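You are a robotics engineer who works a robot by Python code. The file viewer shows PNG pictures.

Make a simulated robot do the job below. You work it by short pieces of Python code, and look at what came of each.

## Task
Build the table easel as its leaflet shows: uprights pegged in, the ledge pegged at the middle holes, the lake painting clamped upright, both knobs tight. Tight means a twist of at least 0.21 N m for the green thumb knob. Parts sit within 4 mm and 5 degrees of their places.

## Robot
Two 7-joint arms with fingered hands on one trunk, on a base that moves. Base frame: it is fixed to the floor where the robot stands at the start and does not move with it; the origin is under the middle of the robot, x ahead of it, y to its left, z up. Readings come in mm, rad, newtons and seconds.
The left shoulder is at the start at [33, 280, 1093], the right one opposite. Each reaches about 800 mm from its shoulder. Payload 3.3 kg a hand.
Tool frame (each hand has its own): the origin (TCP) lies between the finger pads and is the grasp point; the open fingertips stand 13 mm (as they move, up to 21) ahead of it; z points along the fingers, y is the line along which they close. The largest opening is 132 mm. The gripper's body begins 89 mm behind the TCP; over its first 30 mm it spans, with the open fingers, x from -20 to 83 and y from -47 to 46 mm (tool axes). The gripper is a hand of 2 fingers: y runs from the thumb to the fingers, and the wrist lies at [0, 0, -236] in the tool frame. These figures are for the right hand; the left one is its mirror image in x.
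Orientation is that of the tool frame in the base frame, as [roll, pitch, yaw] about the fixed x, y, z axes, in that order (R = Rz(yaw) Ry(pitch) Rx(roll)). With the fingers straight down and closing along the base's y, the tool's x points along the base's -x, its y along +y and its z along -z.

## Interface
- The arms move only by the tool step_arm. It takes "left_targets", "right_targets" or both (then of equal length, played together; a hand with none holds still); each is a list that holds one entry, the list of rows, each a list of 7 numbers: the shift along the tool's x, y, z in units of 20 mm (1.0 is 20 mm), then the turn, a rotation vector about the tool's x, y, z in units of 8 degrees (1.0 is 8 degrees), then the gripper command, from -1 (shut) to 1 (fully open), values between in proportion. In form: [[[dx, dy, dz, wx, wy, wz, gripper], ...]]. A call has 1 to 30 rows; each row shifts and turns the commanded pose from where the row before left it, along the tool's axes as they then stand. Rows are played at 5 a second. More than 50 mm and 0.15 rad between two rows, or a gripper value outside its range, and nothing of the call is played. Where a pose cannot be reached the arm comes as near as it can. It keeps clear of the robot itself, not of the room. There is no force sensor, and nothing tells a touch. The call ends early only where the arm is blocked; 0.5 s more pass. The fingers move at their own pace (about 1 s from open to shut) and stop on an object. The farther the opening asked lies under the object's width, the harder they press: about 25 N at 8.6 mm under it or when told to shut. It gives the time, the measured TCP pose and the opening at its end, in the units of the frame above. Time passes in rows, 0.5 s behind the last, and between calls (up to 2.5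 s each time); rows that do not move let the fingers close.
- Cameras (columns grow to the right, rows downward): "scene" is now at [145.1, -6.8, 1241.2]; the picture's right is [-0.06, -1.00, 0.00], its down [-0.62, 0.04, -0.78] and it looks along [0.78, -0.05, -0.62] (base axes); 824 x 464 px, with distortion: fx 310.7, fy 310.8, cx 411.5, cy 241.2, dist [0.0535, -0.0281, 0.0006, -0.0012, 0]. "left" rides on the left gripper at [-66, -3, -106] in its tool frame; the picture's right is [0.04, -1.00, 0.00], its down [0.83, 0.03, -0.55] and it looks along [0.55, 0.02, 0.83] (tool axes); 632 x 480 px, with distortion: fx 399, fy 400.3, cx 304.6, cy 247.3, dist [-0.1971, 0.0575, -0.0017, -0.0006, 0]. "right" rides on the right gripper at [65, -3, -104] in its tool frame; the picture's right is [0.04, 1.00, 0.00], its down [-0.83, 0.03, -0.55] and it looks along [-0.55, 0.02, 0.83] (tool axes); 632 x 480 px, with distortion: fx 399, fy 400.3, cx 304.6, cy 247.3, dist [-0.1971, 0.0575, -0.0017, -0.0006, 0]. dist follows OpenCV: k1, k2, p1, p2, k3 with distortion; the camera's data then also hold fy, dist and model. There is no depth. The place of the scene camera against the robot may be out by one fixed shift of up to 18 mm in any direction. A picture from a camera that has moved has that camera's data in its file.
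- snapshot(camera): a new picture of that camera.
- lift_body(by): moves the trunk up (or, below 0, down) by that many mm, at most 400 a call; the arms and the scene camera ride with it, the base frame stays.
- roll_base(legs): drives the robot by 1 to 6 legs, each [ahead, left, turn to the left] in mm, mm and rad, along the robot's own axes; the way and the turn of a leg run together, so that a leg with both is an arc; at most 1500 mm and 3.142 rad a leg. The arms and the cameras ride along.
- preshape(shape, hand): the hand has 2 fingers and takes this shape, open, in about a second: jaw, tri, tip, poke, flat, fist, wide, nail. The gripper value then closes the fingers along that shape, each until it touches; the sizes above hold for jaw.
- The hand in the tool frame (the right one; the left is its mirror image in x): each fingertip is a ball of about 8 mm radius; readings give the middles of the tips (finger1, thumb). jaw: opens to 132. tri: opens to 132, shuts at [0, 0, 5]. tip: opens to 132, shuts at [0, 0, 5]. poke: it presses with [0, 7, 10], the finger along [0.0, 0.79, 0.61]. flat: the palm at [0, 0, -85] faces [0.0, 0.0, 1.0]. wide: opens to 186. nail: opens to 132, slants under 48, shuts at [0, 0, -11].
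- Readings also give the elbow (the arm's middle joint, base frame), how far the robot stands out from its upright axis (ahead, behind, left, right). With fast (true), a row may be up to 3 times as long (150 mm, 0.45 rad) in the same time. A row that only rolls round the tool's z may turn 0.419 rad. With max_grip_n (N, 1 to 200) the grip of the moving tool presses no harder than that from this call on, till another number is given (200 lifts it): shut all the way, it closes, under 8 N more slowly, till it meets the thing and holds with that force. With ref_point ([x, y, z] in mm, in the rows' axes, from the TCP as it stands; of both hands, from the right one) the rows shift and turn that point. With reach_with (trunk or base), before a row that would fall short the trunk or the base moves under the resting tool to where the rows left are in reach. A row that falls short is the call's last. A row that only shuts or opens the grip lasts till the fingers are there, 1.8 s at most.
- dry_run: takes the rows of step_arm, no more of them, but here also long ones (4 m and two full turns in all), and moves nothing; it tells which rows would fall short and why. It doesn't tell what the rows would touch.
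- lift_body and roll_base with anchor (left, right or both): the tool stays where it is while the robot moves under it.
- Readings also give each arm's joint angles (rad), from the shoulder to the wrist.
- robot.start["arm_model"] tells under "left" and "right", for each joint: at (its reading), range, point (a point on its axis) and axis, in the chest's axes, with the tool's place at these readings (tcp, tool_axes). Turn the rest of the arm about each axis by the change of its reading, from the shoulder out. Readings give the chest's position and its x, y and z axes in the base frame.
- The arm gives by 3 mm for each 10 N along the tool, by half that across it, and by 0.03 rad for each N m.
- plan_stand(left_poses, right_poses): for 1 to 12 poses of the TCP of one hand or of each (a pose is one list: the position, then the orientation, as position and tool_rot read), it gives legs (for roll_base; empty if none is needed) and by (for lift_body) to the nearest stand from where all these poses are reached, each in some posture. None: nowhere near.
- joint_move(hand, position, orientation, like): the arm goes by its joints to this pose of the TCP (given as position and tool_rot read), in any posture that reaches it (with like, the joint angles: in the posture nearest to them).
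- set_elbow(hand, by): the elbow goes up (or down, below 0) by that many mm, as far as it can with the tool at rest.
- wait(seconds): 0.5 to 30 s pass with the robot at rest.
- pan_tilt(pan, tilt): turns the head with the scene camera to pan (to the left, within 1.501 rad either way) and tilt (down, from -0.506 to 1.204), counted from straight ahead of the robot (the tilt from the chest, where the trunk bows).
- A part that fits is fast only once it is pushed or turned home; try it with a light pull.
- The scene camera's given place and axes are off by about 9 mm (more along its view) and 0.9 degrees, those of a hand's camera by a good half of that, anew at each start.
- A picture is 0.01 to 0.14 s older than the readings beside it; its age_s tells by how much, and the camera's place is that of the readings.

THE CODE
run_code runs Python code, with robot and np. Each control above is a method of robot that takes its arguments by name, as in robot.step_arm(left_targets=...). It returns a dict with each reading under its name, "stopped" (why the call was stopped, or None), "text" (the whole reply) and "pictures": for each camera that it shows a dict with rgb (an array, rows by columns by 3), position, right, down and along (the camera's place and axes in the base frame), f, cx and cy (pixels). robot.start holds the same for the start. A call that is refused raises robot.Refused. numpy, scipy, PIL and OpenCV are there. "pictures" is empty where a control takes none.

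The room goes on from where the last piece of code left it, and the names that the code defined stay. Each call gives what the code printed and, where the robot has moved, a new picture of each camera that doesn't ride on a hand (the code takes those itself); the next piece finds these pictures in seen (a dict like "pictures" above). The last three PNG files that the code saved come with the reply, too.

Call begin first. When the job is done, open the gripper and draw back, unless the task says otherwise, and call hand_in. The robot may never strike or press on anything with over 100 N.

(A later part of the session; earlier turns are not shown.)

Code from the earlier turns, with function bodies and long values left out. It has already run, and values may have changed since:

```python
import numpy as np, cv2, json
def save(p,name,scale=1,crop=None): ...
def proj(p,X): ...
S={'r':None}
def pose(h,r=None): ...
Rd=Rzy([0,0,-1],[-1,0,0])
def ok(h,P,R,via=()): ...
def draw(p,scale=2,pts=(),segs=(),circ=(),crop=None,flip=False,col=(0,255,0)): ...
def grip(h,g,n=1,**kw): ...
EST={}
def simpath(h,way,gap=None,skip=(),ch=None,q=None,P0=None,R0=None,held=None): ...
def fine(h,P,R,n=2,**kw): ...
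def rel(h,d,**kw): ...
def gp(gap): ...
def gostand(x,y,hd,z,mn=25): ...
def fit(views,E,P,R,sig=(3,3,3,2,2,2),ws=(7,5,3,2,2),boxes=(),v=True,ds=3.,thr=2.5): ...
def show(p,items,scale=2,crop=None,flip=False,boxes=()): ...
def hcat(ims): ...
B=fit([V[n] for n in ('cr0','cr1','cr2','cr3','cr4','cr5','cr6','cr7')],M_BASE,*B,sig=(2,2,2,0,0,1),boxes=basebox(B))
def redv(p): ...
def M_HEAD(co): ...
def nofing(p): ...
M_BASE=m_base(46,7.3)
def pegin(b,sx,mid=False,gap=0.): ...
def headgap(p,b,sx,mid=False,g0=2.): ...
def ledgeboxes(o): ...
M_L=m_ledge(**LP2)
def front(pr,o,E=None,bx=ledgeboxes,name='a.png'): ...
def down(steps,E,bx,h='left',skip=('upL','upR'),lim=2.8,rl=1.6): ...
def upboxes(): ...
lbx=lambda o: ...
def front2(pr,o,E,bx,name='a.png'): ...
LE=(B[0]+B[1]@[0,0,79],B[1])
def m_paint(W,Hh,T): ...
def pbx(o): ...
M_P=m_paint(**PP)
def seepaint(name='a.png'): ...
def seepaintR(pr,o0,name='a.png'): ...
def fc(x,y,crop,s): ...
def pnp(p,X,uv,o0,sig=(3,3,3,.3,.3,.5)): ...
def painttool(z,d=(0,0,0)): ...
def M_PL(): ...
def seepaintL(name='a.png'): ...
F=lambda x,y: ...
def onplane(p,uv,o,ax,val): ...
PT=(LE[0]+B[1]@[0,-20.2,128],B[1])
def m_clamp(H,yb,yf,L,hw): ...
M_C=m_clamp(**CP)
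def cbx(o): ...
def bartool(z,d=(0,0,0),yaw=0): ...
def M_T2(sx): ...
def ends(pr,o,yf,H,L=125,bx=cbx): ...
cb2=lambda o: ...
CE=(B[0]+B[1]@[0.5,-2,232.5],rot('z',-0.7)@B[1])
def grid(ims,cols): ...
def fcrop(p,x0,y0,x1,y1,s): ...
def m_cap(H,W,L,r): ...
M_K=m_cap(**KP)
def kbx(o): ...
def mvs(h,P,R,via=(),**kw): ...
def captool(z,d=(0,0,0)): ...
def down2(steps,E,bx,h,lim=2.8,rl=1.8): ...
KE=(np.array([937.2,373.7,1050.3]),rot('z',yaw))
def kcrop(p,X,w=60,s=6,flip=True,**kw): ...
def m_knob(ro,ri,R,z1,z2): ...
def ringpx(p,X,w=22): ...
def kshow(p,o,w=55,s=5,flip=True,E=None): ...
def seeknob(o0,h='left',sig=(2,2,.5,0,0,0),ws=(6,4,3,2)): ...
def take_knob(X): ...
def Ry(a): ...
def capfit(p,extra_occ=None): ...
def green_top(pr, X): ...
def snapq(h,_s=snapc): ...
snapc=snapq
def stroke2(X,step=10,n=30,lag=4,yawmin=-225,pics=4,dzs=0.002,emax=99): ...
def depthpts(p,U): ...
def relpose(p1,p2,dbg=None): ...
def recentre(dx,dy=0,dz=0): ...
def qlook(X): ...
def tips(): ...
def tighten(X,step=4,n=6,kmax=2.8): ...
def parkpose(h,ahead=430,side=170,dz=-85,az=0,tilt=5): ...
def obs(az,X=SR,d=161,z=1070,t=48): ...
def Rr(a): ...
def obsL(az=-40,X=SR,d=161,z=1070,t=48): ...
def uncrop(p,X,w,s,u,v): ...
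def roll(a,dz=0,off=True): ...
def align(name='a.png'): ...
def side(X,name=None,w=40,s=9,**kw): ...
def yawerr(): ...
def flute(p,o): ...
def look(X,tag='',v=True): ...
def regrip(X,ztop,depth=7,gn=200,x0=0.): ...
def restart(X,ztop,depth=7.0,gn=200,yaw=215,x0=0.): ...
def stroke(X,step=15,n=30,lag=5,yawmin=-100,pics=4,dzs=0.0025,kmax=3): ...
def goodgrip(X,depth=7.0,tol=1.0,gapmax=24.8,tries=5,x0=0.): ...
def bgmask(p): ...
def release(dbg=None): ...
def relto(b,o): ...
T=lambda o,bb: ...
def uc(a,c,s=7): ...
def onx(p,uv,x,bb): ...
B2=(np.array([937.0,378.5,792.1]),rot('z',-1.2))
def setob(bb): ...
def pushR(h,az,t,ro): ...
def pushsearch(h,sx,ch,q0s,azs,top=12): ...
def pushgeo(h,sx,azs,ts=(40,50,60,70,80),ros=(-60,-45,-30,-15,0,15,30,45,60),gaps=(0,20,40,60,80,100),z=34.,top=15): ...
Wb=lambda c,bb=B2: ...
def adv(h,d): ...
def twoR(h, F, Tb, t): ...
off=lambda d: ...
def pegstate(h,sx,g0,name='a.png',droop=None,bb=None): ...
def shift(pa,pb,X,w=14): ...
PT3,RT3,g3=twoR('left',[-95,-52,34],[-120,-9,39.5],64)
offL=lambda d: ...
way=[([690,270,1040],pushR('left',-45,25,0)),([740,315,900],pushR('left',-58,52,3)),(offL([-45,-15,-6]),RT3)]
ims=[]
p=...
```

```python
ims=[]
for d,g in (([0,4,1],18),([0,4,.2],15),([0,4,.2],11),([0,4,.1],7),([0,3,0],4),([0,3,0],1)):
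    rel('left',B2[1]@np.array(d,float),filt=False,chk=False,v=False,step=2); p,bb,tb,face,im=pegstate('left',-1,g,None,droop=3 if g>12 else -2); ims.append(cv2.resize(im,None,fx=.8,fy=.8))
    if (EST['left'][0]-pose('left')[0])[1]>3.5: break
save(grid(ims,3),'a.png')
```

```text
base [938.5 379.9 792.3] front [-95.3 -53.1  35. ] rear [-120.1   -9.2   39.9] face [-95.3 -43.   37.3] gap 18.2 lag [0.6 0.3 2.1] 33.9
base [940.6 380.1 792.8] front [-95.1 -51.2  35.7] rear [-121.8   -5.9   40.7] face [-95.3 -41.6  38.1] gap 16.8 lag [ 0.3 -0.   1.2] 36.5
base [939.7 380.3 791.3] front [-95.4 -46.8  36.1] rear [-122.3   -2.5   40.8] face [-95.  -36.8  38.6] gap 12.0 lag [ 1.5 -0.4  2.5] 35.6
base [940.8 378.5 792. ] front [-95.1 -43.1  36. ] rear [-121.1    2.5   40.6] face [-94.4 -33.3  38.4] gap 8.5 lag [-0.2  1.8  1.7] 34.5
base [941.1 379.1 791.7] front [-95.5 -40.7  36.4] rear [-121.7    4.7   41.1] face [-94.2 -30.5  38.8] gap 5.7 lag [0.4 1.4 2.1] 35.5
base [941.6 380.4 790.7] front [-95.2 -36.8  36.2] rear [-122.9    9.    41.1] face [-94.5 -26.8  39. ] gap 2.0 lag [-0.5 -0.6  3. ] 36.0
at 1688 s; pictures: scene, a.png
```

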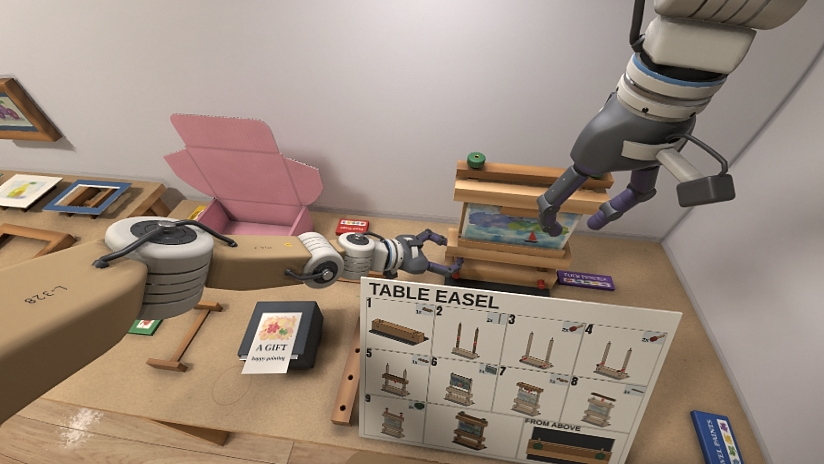

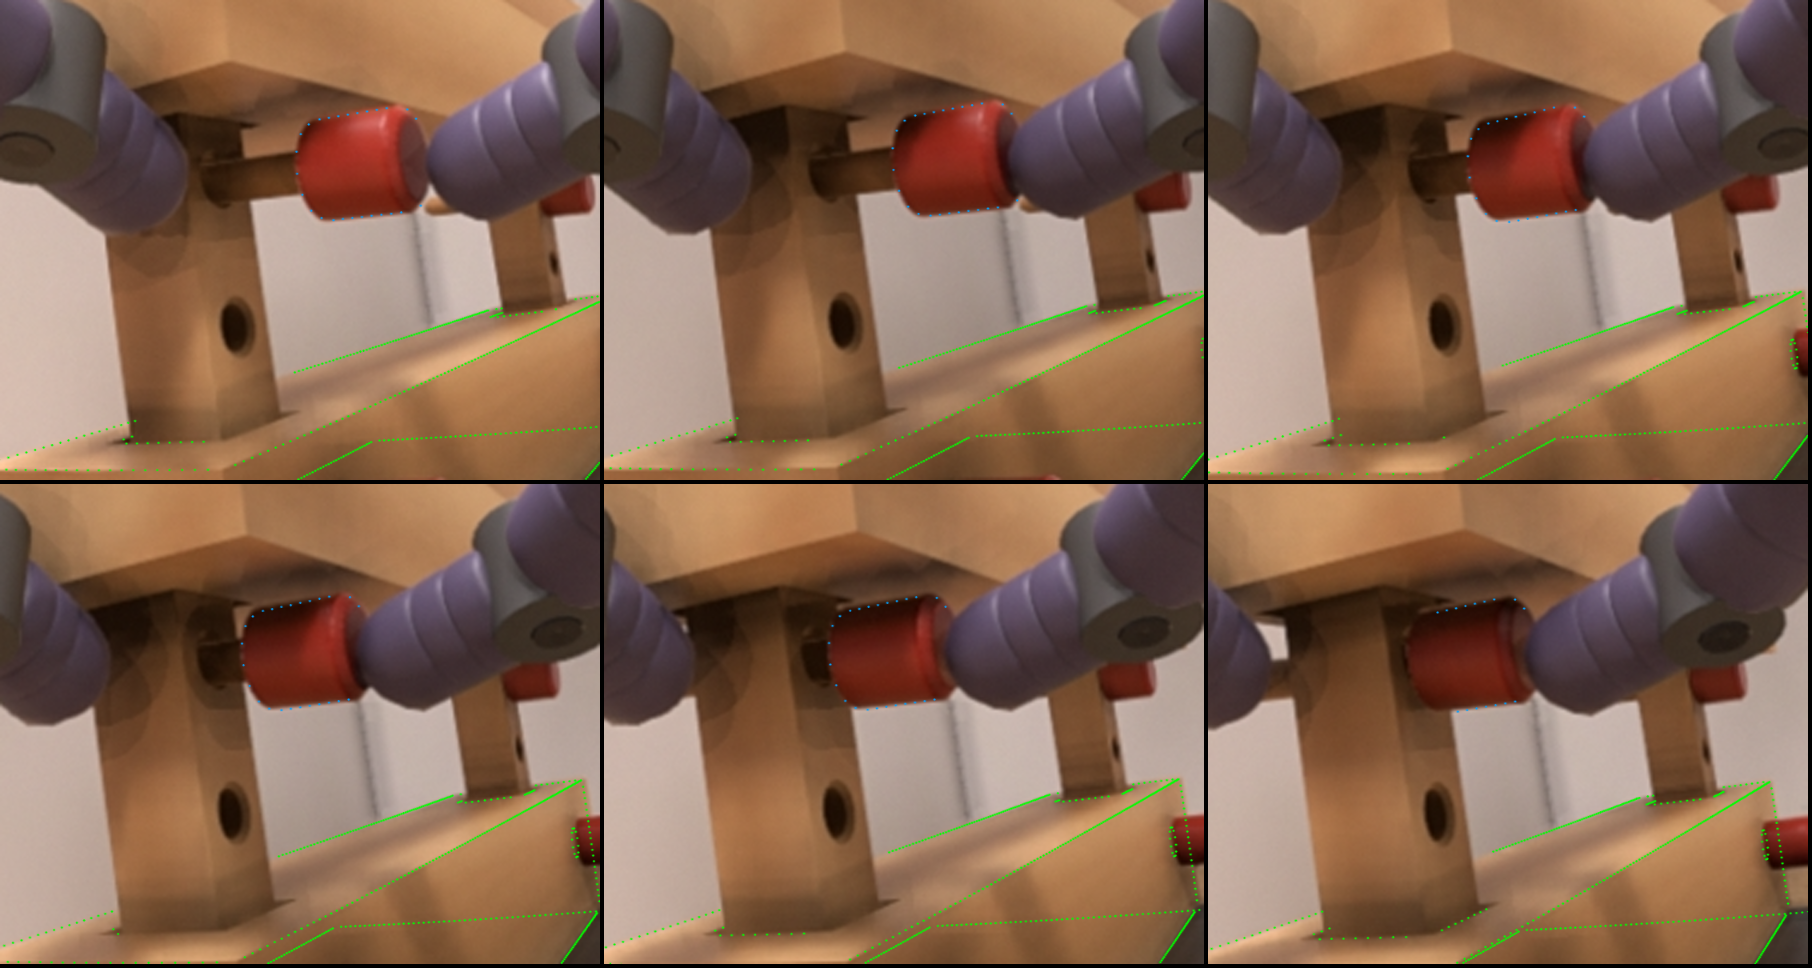

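```python
ims=[]
for d in ([.5,2,0],[0,1.5,0],[0,1.3,0]):
    rel('left',B2[1]@np.array(d,float),filt=False,chk=False,v=False,step=2); p,bb,tb,face,im=pegstate('left',-1,0,None,droop=-2)
    uv=proj(p,bb[0]+bb[1]@[-98,-15,35])[0]; ims.append(draw(p,5,flip=True,crop=(uv[0]-60,uv[1]-50,uv[0]+60,uv[1]+50)))
save(hcat(ims),'a.png')
```

```text
base [940.8 380.6 790.6] front [-94.8 -34.6  36.1] rear [-121.3   10.6   40.6] face [-94.4 -25.5  39.4] gap 0.7 lag [ 0.4 -1.4  3.3] 33.9
base [939.9 378.1 792. ] front [-92.8 -32.6  35.5] rear [-119.4   11.6   40.4] face [-94.4 -25.   38.8] gap 0.2 lag [-1.   0.7  1.9] 35.4
base [940.  378.2 791.9] front [-93.2 -32.3  35.6] rear [-119.1   11.5   40.9] face [-94.4 -24.9  38.9] gap 0.1 lag [-0.7  1.6  1.8] 34.6
at 1690 s; pictures: scene, a.png
```

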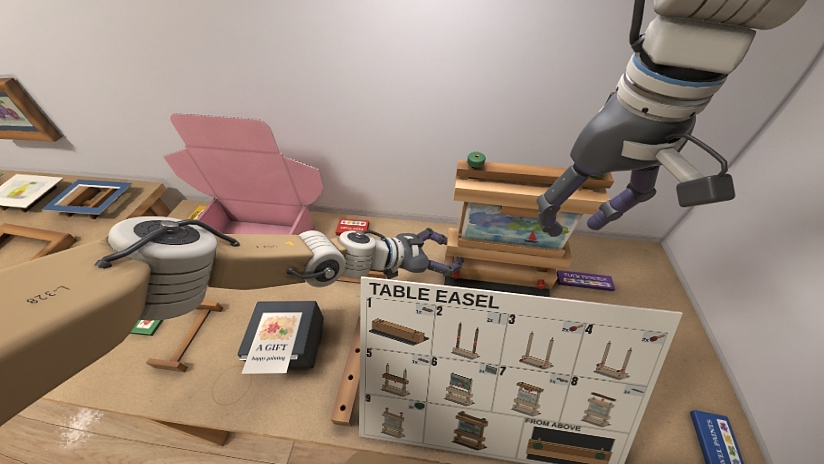

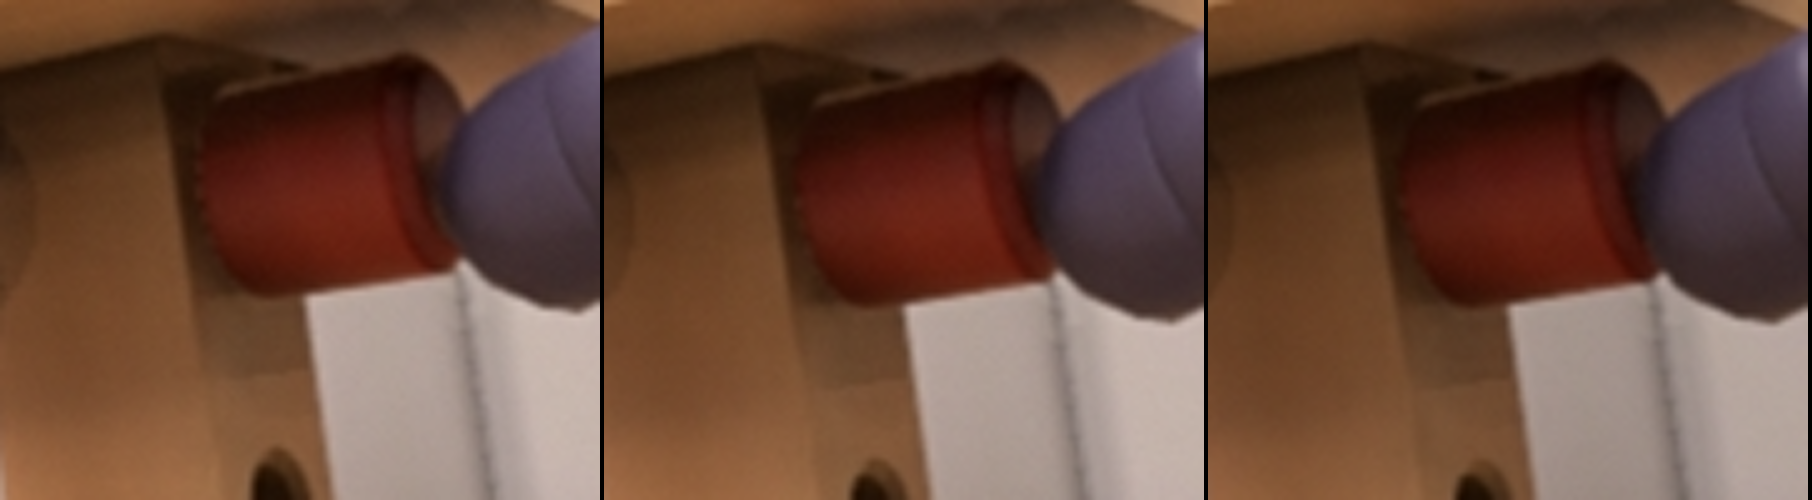

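```python
ims=[]
for d in ([0,-3,0],[0,-1,-5],[0,-1,-8],[-12,-20,0]):
    rel('left',B2[1]@np.array(d,float),filt=False,chk=False,v=False,step=1.5 if d[0]==0 else 4); p,bb,tb,face,im=pegstate('left',-1,0.5,None,droop=0); ims.append(im)
save(grid(ims,2),'a.png')
mvs('left',offL([-45,-15,-6]),RT3,step=8,minh=2); grip('left',1,n=2); sL=snapc('left'); save(draw(sL,2,flip=True),'b.png')
```

```text
base [940.6 379.  791.7] front [-95.8 -33.2  36.4] rear [-121.1   10.3   41.3] face [-94.1 -25.   39.5] gap 0.2 lag [-0.1  0.7  2.3] 34.9
base [941.1 379.2 791.9] front [-94.9 -34.1  31.7] rear [-121.6    9.4   37.6] face [-95.  -26.7  37. ] gap 1.9 lag [-0.5  0.5  1.1] 34.1
base [939.7 378.7 793.1] front [-92.4 -35.2  22.5] rear [-118.9    8.5   29.3] face [-94.9 -27.   36.3] gap 2.2 lag [-1.5  0.8  1.2] 33.6
base [939.8 377.4 793.3] front [-104.   -54.5   22.6] rear [-130.4  -10.8   29.2] face [-94.8 -25.9  36.2] gap 1.1 lag [-2.   1.8  1.6] 33.9
left at [780.6 332.1 822.4] dev [ 0.8 -1.7 -2.6] [-2. -2.  2.] gap 33.6 q [ 1.07  0.43 -1.95  1.21  0.25  0.04 -0.41] arm [('gift', 66.5, 14)]
at 1698 s; pictures: scene, a.png, b.png
```

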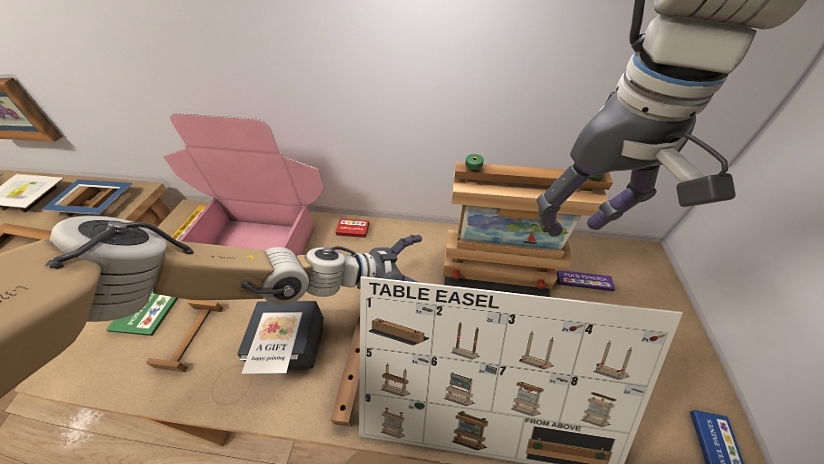

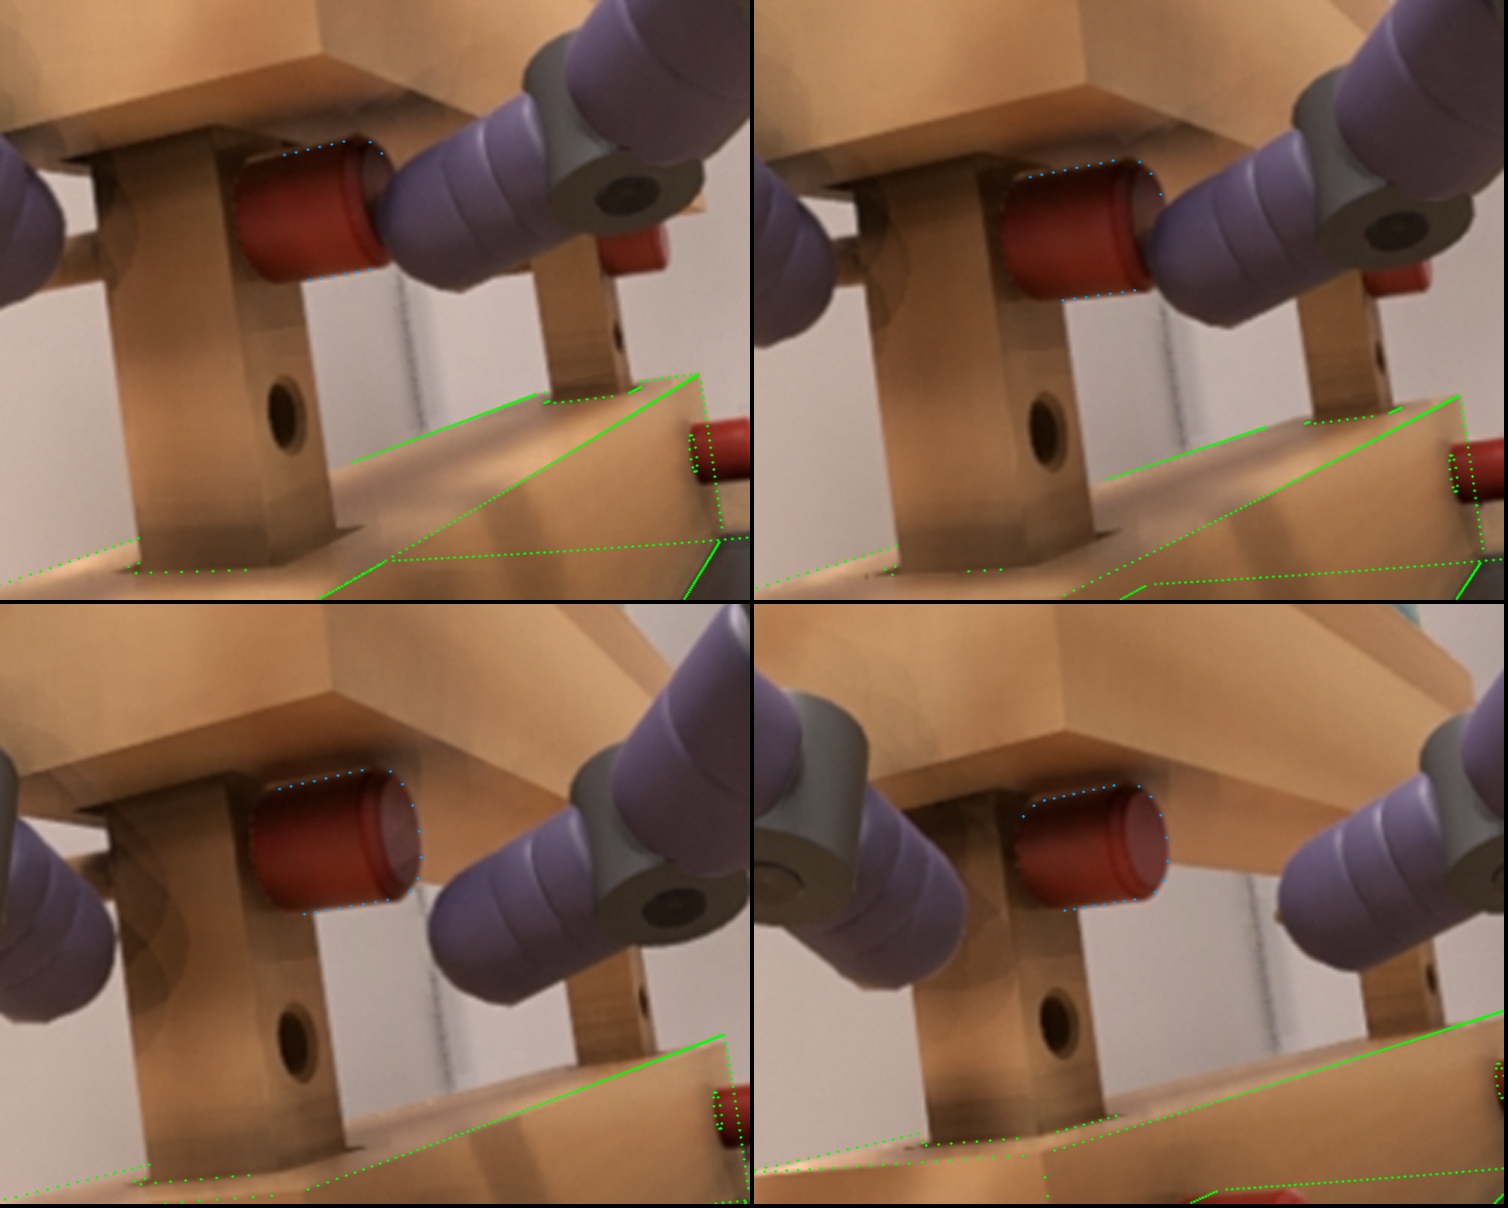

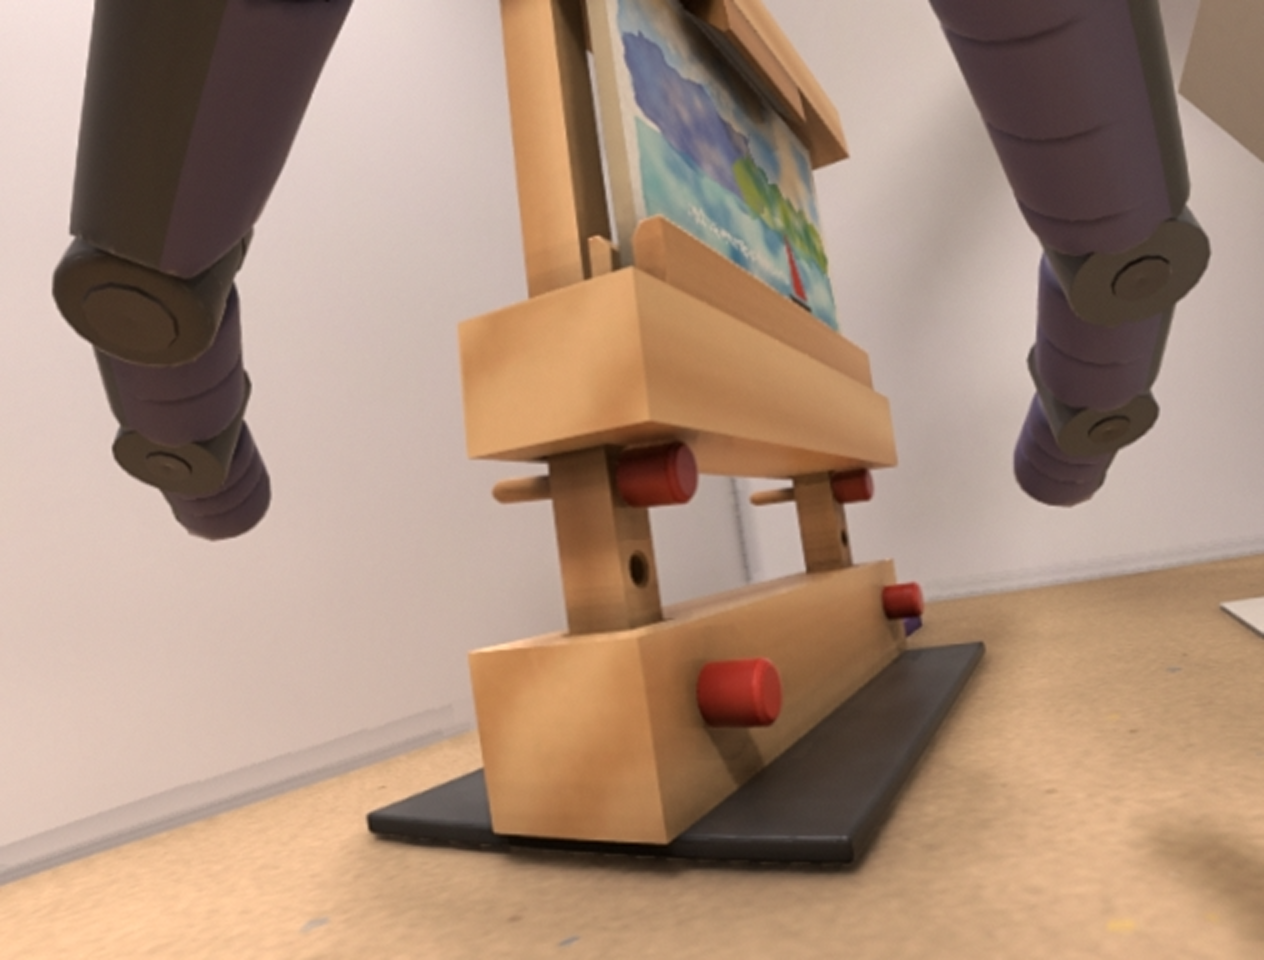

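```python
bb=fit([sL],M_BASE,*B2,sig=(2,2,2,.4,.4,.8),ws=(7,5,3,2,2),boxes=lbx(LE)); us=[]
for sx in (-1,1):
    for mid in (False,True):
        u0=pegin(bb,sx,mid,1.); u=fit([redv(nofing(sL))],M_HEAD,*u0,sig=(.3,4,1.5,2,0,0),ws=(6,4,3,2),v=False); us.append((M_HEAD,*u))
        print(sx,'mid' if mid else 'base','gap',round(1-(bb[1].T@(u[0]-u0[0]))[1],1),'z',(bb[1].T@(u[0]-bb[0]))[2].round(1))
ls=fit([sL],M_L,*T(LE,bb),sig=(2,3,3,3,1,1),ws=(7,5,3,2,2),boxes=upboxes()+ledgeboxes(LE)); print('ledge',relto(bb,ls))
uv=proj(sL,bb[0]+bb[1]@[-60,-15,35])[0]
save(show(sL,[(M_BASE,*bb),(M_L,*ls)]+us,4,flip=True,crop=(uv[0]-160,uv[1]-140,uv[0]+140,uv[1]+140),boxes=lbx(LE)),'a.png')
way=[([740,315,900],pushR('left',-58,52,3)),([700,280,1040],pushR('left',-45,35,0))]
print(simpath('left',way))
mvs('left',*way[1],via=way[:1],step=18,astep=5,minh=12,mina=25); sL2=snapc('left'); save(draw(sL2,2,flip=True),'b.png')
```

```text
fit P [939.64 378.66 793.64] d [2.64 0.16 1.54] rot [-0.11  0.03  0.29] n 518 med 0.38 sd [0.19 0.11 0.08 0.06 0.04 0.06]
-1 base gap 0.1 z -20.2
-1 mid gap 2.1 z 38.2
1 base gap 1.5 z -20.4
1 mid gap 2.6 z 35.6
fit P [937.29 374.09 870.4 ] d [-2.4  -4.73 -2.23] rot [ 2.27 -0.1  -0.18] n 286 med 0.12 sd [0.3  0.15 0.09 0.11 0.04 0.07]
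ledge (array([-2.3, -4.8, 76.8]), array([ 2.3, -0.1, -0.2]))
{'hand': [('leaf', 38.8, 6), ('holder', 49.4, 30), ('pegML', 60.3, 0)], 'arm': [('leaf', 60.1, 14), ('gift', 82.7, 14)], 'err': np.float64(0.0), 'margin': np.float64(0.53), 'q': array([ 1.913,  0.615, -1.811,  1.962, -0.931, -0.137,  0.635])}
left at [ 699.7  280.8 1038.8] dev [-0.3  0.8 -1.2] [ 1.  2. -1.] gap 130.3 q [ 1.92  0.62 -1.8   1.98 -0.95 -0.14  0.64] arm [('leaf', 195.2, 14)]
at 1701 s; pictures: scene, a.png, b.png
```

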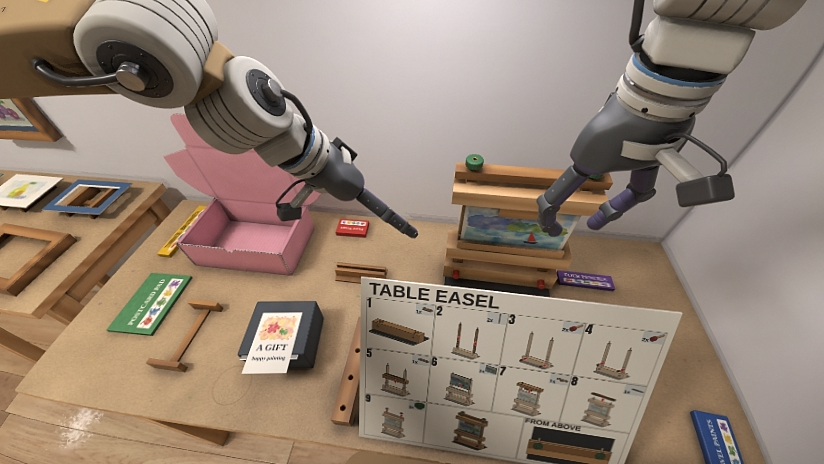

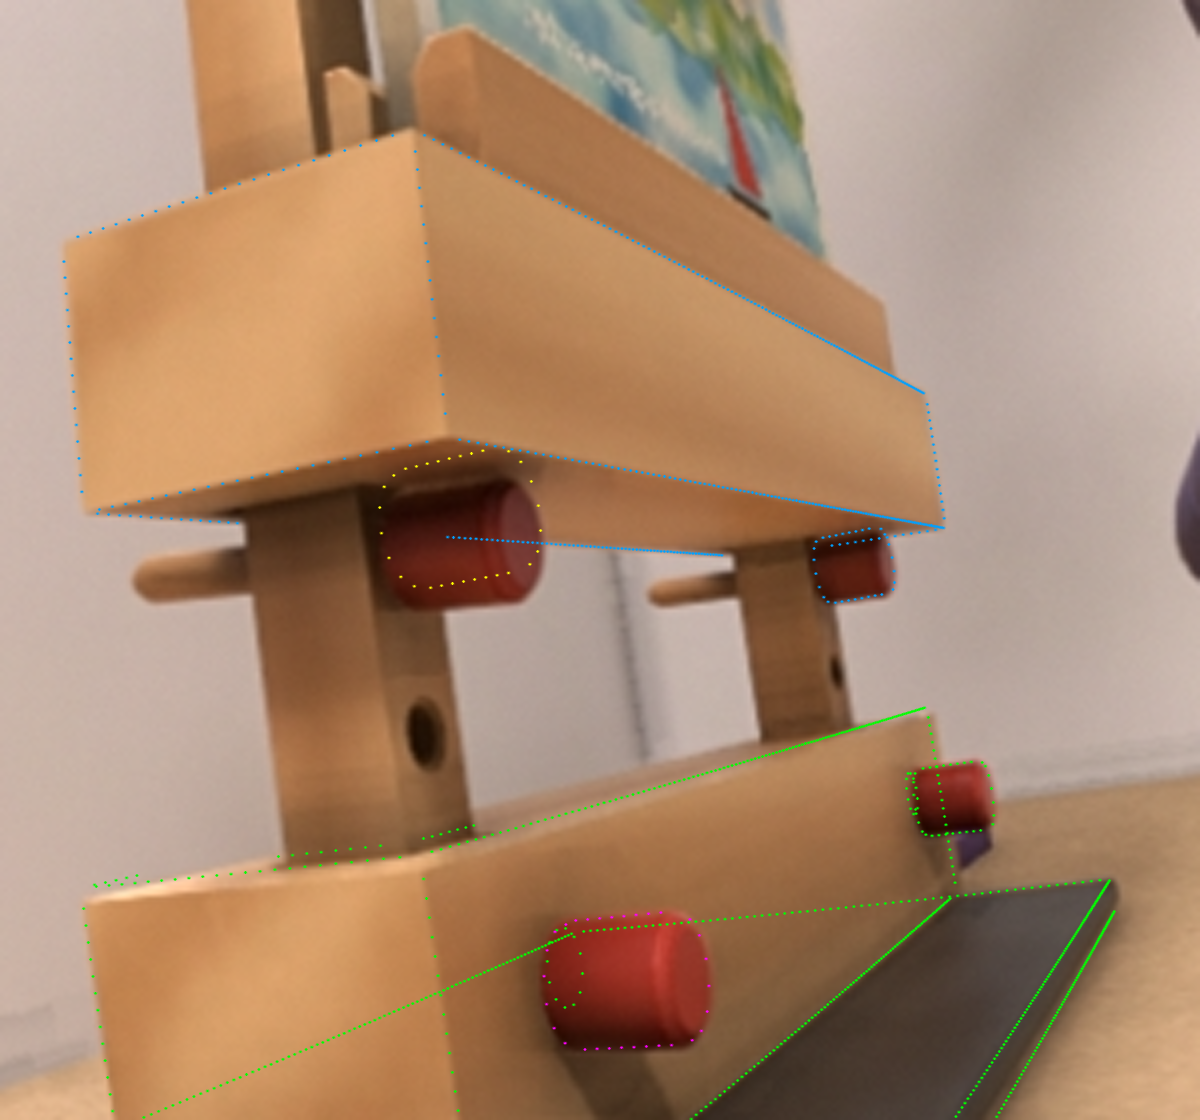

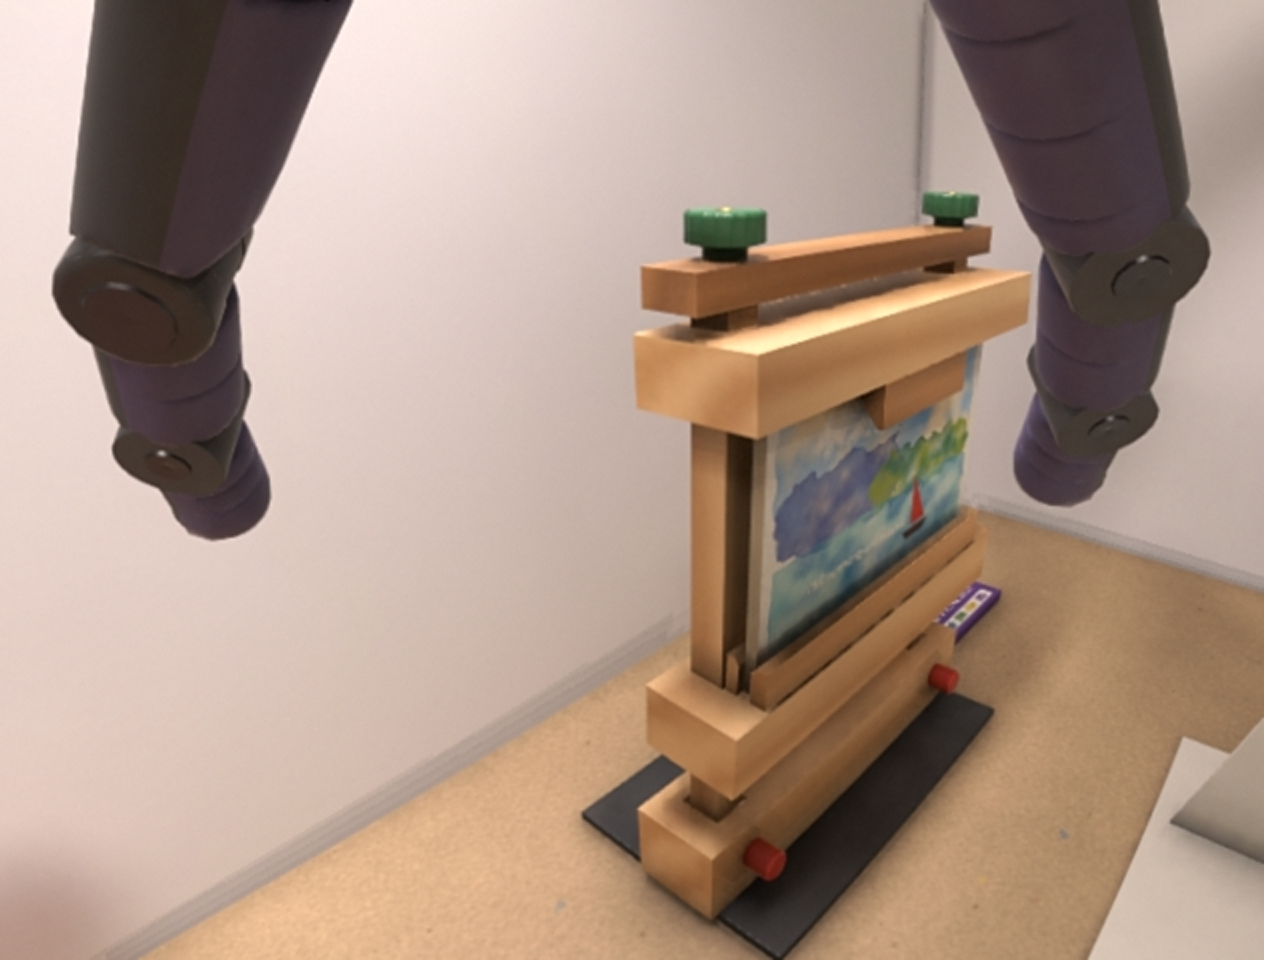

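```python
X=np.array([np.array(e[:2]) if not isinstance(e,dict) else 0 for e in M_L]).reshape(-1,3) if False else None
for n,M in (('L',M_L),('C',M_C),('K',M_K),('P',M_P),('B',M_BASE)):
    try:
        A=np.vstack([np.array(e[0]).reshape(-1,3) for e in M]+[np.array(e[1]).reshape(-1,3) for e in M]); print(n,A.min(0).round(1),A.max(0).round(1))
    except Exception as ex: print(n,type(M),ex, M[0] if isinstance(M,list) else '')
for P,R in (([690,365,900],pushR('left',-85,50,0)),([690,355,900],pushR('left',-80,50,0)),([700,350,900],pushR('left',-75,48,0))):
    print(P,ok('left',P,R)[1][:80].split('\n')[0],simpath('left',[(P,R)]))
```

```text
L [-125.2  -33.   -33.4] [125.2  17.   19.8]
C [-125.   -39.   -27.9] [125.   17.2   1. ]
K [-124.7  -13.1  -14.1] [124.7  13.1   1. ]
P [ -99.8   -2.9 -128.8] [99.8  2.9  1. ]
B [-125.   -62.   -53.3] [125.  78.   1.]
[690, 365, 900] every row is in reach {'hand': [('leaf', 52.5, 3), ('gusL', 97.4, 3), ('wall', 100.7, 12)], 'arm': [('lid', 98.2, 14), ('wall', 151.8, 14)], 'err': np.float64(0.0), 'margin': np.float64(0.46), 'q': array([ 1.419,  0.385, -2.018,  0.761, -0.337,  0.863, -0.514])}
[690, 355, 900] every row is in reach {'hand': [('leaf', 51.4, 3), ('gusL', 95.3, 3), ('clamp', 109.7, 0)], 'arm': [('lid', 123.7, 14), ('leaf', 159.7, 14)], 'err': np.float64(0.0), 'margin': np.float64(0.59), 'q': array([ 1.431,  0.506, -1.967,  1.018, -0.328,  0.647, -0.452])}
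[700, 350, 900] every row is in reach {'hand': [('leaf', 51.2, 3), ('gusL', 93.6, 3), ('ledge', 105.7, 0)], 'arm': [('lid', 145.8, 14), ('leaf', 149.1, 14)], 'err': np.float64(0.0), 'margin': np.float64(0.59), 'q': array([ 1.449,  0.544, -1.948,  1.18 , -0.343,  0.454, -0.365])}
at 1701 s; pictures: scene
```

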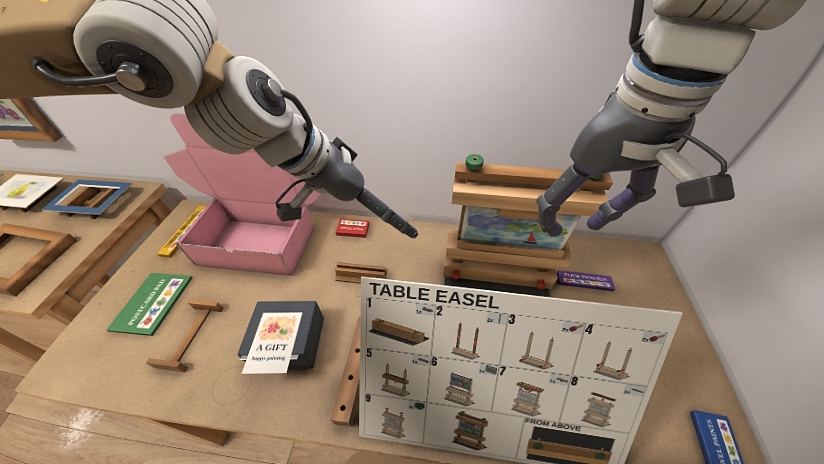

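```python
P,R=np.array([680,368,900]),pushR('left',-87,52,0); print(simpath('left',[(P,R)]))
mvs('left',P,R,minh=20,mina=30); sL3=snapc('left'); print(sL3['position']); save(draw(sL3,2,flip=True),'a.png')
grip('right',1); mvs('right',[940,255,1075],Rd,via=[([945,235,1105],Rd)],minh=20); f1=snapc('right')
mvs('right',[938,272,985],Rd,step=15,minh=20); f2=snapc('right'); save(draw(f2,2,flip=True),'b.png')
```

```text
{'hand': [('leaf', 52.6, 3), ('lid', 91.1, 33), ('wall', 97.2, 12)], 'arm': [('lid', 87.7, 14), ('wall', 142.8, 14)], 'err': np.float64(0.0), 'margin': np.float64(0.3), 'q': array([ 1.383,  0.344, -2.041,  0.604, -0.296,  1.009, -0.536])}
left at [682.  369.1 901. ] dev [2.  1.1 1. ] [-2. -2. -4.] gap 130.3 q [ 1.42  0.38 -2.04  0.69 -0.3   0.97 -0.53] arm [('lid', 90.0, 14)]
[551.441 362.916 910.495]
right at [ 938.9  257.5 1074. ] dev [-1.1  2.5 -1. ] [-1.  3.  6.] gap 131.2 q [ 2.19 -0.06 -2.19  1.14 -1.23  0.81  1.08] arm [('lamp', 123.7, 12)]
right at [937.  270.7 984.7] dev [-1.  -1.3 -0.3] [-5.  2. -4.] gap 131.2 q [ 1.98 -0.07 -2.2   1.09 -1.14  0.64  1.12] arm [('knobR', 146.1, 14)]
at 1709 s; pictures: scene, a.png, b.png
```

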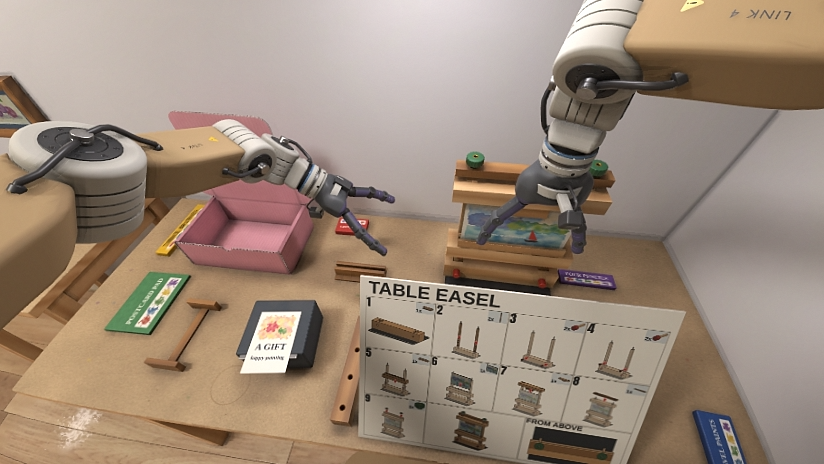

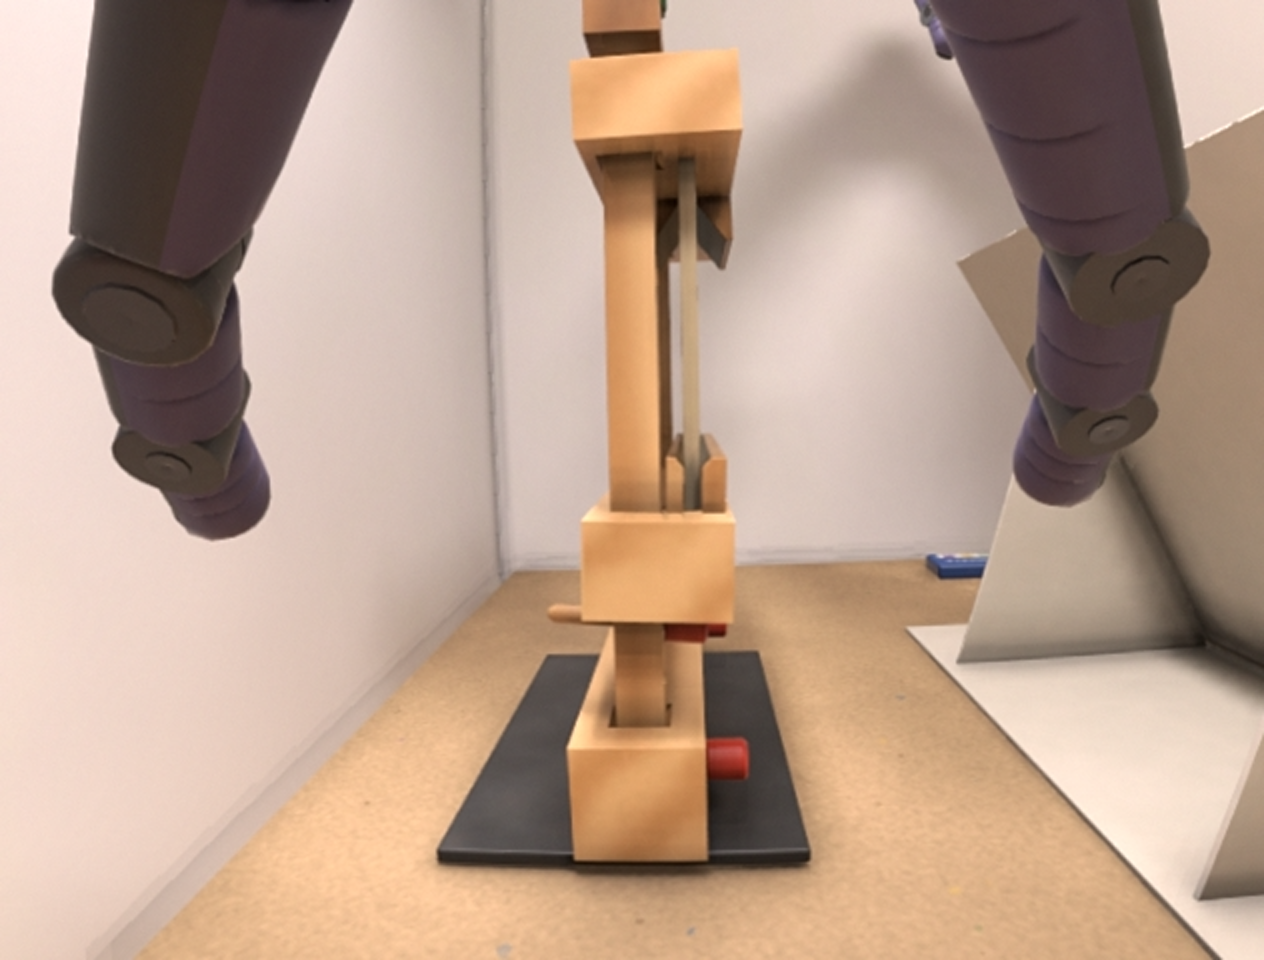

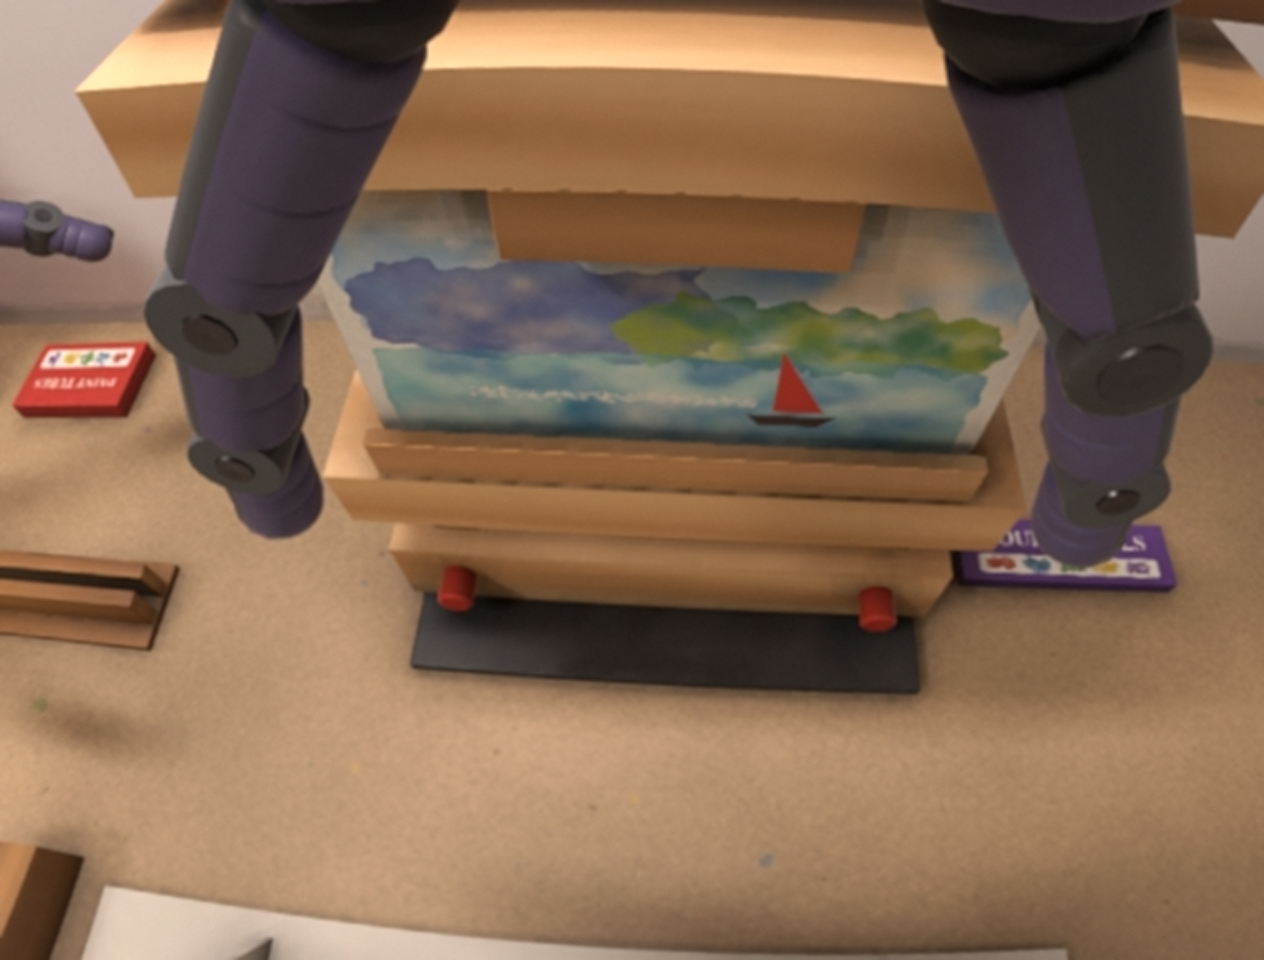

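```python
occ=lbx(LE)+cbx(CE)+pbx(PT)
bs=fit([sL3],M_BASE,*B2,sig=(3,3,2,.5,.5,1),ws=(7,5,3,2,2),boxes=occ)
T=lambda o,bb:(bb[0]+bb[1]@B[1].T@(o[0]-B[0]),bb[1]@B[1].T@o[1])
le=fit([sL3],M_L,*T(LE,bs),sig=(.7,3,3,3,.5,.5),ws=(7,5,3,2,2),boxes=occ)
ce=fit([sL3],M_C,*T(CE,bs),sig=(.7,3,3,3,.5,.5),ws=(7,5,3,2,2),boxes=occ)
pt=fit([sL3],M_P,*T(PT,bs),sig=(.7,3,1,1,.2,.5),ws=(5,3,2,2),boxes=occ)
ke=fit([sL3],M_K,*T(KE,bs),sig=(.7,3,3,1,.5,.5),ws=(6,4,3,2),boxes=occ+kbx(KE))
print('side: ledge',relto(bs,le),'\n painting',relto(bs,pt),'\n clamp',relto(bs,ce),'\n cap',relto(bs,ke))
u=proj(sL3,[815,370,900])[0]
im1=show(sL3,[(M_BASE,*bs),(M_L,*le),(M_P,*pt),(M_C,*ce),(M_K,*ke)],3,flip=True,crop=(u[0]-90,40,u[0]+80,480),boxes=occ)
u=proj(sL3,[838,358,1000])[0]; im2=draw(sL3,9,flip=True,crop=(u[0]-45,u[1]-70,u[0]+55,u[1]+70))
save(hcat([im1,im2]),'a.png')
for f in (f1,f2):
    b=fit([f],M_BASE,*B2,sig=(4,4,1,.3,.3,2),ws=(7,5,3,2,2),boxes=occ,v=False)
    l2=fit([f],M_L,*T(LE,b),sig=(2,2,.7,.7,1,1),ws=(5,3,2,2),boxes=occ,v=False); p2=fit([f],M_P,*T(PT,b),sig=(4,1,1,.5,.5,.5),ws=(6,4,3,2),boxes=occ,v=False); c2=fit([f],M_C,*T(CE,b),sig=(2,2,2,1,1,1),ws=(6,4,3,2),boxes=occ,v=False)
    print('front: base',b[0].round(1),'ledge',relto(b,l2),'painting',relto(b,p2),'clamp',relto(b,c2),'base pegs',[round(headgap(f,b,sx)[0],1) for sx in (-1,1)])
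```

```text
fit P [938.98 377.19 792.33] d [ 1.98 -1.31  0.23] rot [ 0.1  -0.11 -0.03] n 426 med 0.13 sd [0.33 0.09 0.15 0.07 0.06 0.05]
fit P [938.68 377.02 871.32] d [-0.14 -0.03 -0.02] rot [-3.25  0.51  0.15] n 98 med 0.43 sd [0.64 0.56 0.46 0.4  0.23 0.31]
fit P [ 938.7   370.7  1027.43] d [-0.28 -4.07  2.6 ] rot [-0.31 -0.05 -0.93] n 131 med 0.36 sd [0.59 0.25 1.03 0.42 0.44 0.1 ]
fit P [938.02 353.7  999.31] d [-0.12 -2.93  0.01] rot [0.82 0.01 0.14] n 83 med 0.28 sd [0.7  0.85 0.55 0.14 0.19 0.48]
fit P [ 938.06  372.46 1050.37] d [ 0.01 -1.54 -0.11] rot [ 0.18 -0.01  0.06] n 27 med 0.12 sd [0.68 0.9  1.11 0.88 0.46 0.43]
side: ledge (array([-0.1, -0. , 79. ]), array([-3.3,  0.4,  0.1])) 
 painting (array([ -0.1, -23.1, 207. ]), array([0.8, 0. , 0.1])) 
 clamp (array([  0.3,  -6.1, 235.1]), array([-0.3, -0.1, -1.6])) 
 cap (array([ -0.3,  -4.3, 258. ]), array([ 0.2, -0. , -0.5]))
front: base [937.2 379.1 791.7] ledge (array([ 0.1, -1. , 78. ]), array([-0.3, -0.3, -0.2])) painting (array([  0.9, -19.6, 207. ]), array([-0.1, -0.2, -0. ])) clamp (array([ -2.4,  -3.7, 235.5]), array([ 2.5, -1.8, -2.5])) base pegs [np.float64(0.7), np.float64(0.7)]
front: base [938.2 378.1 791.9] ledge (array([ 0.2, -0.5, 78. ]), array([-0.5,  0. , -0. ])) painting (array([  0.9, -19.2, 207. ]), array([-0.3,  0. , -0. ])) clamp (array([ -0.9,  -3.8, 234.1]), array([-1.6, -0.2, -0.2])) base pegs [np.float64(0.8), np.float64(0.7)]
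at 1709 s; pictures: a.png
```

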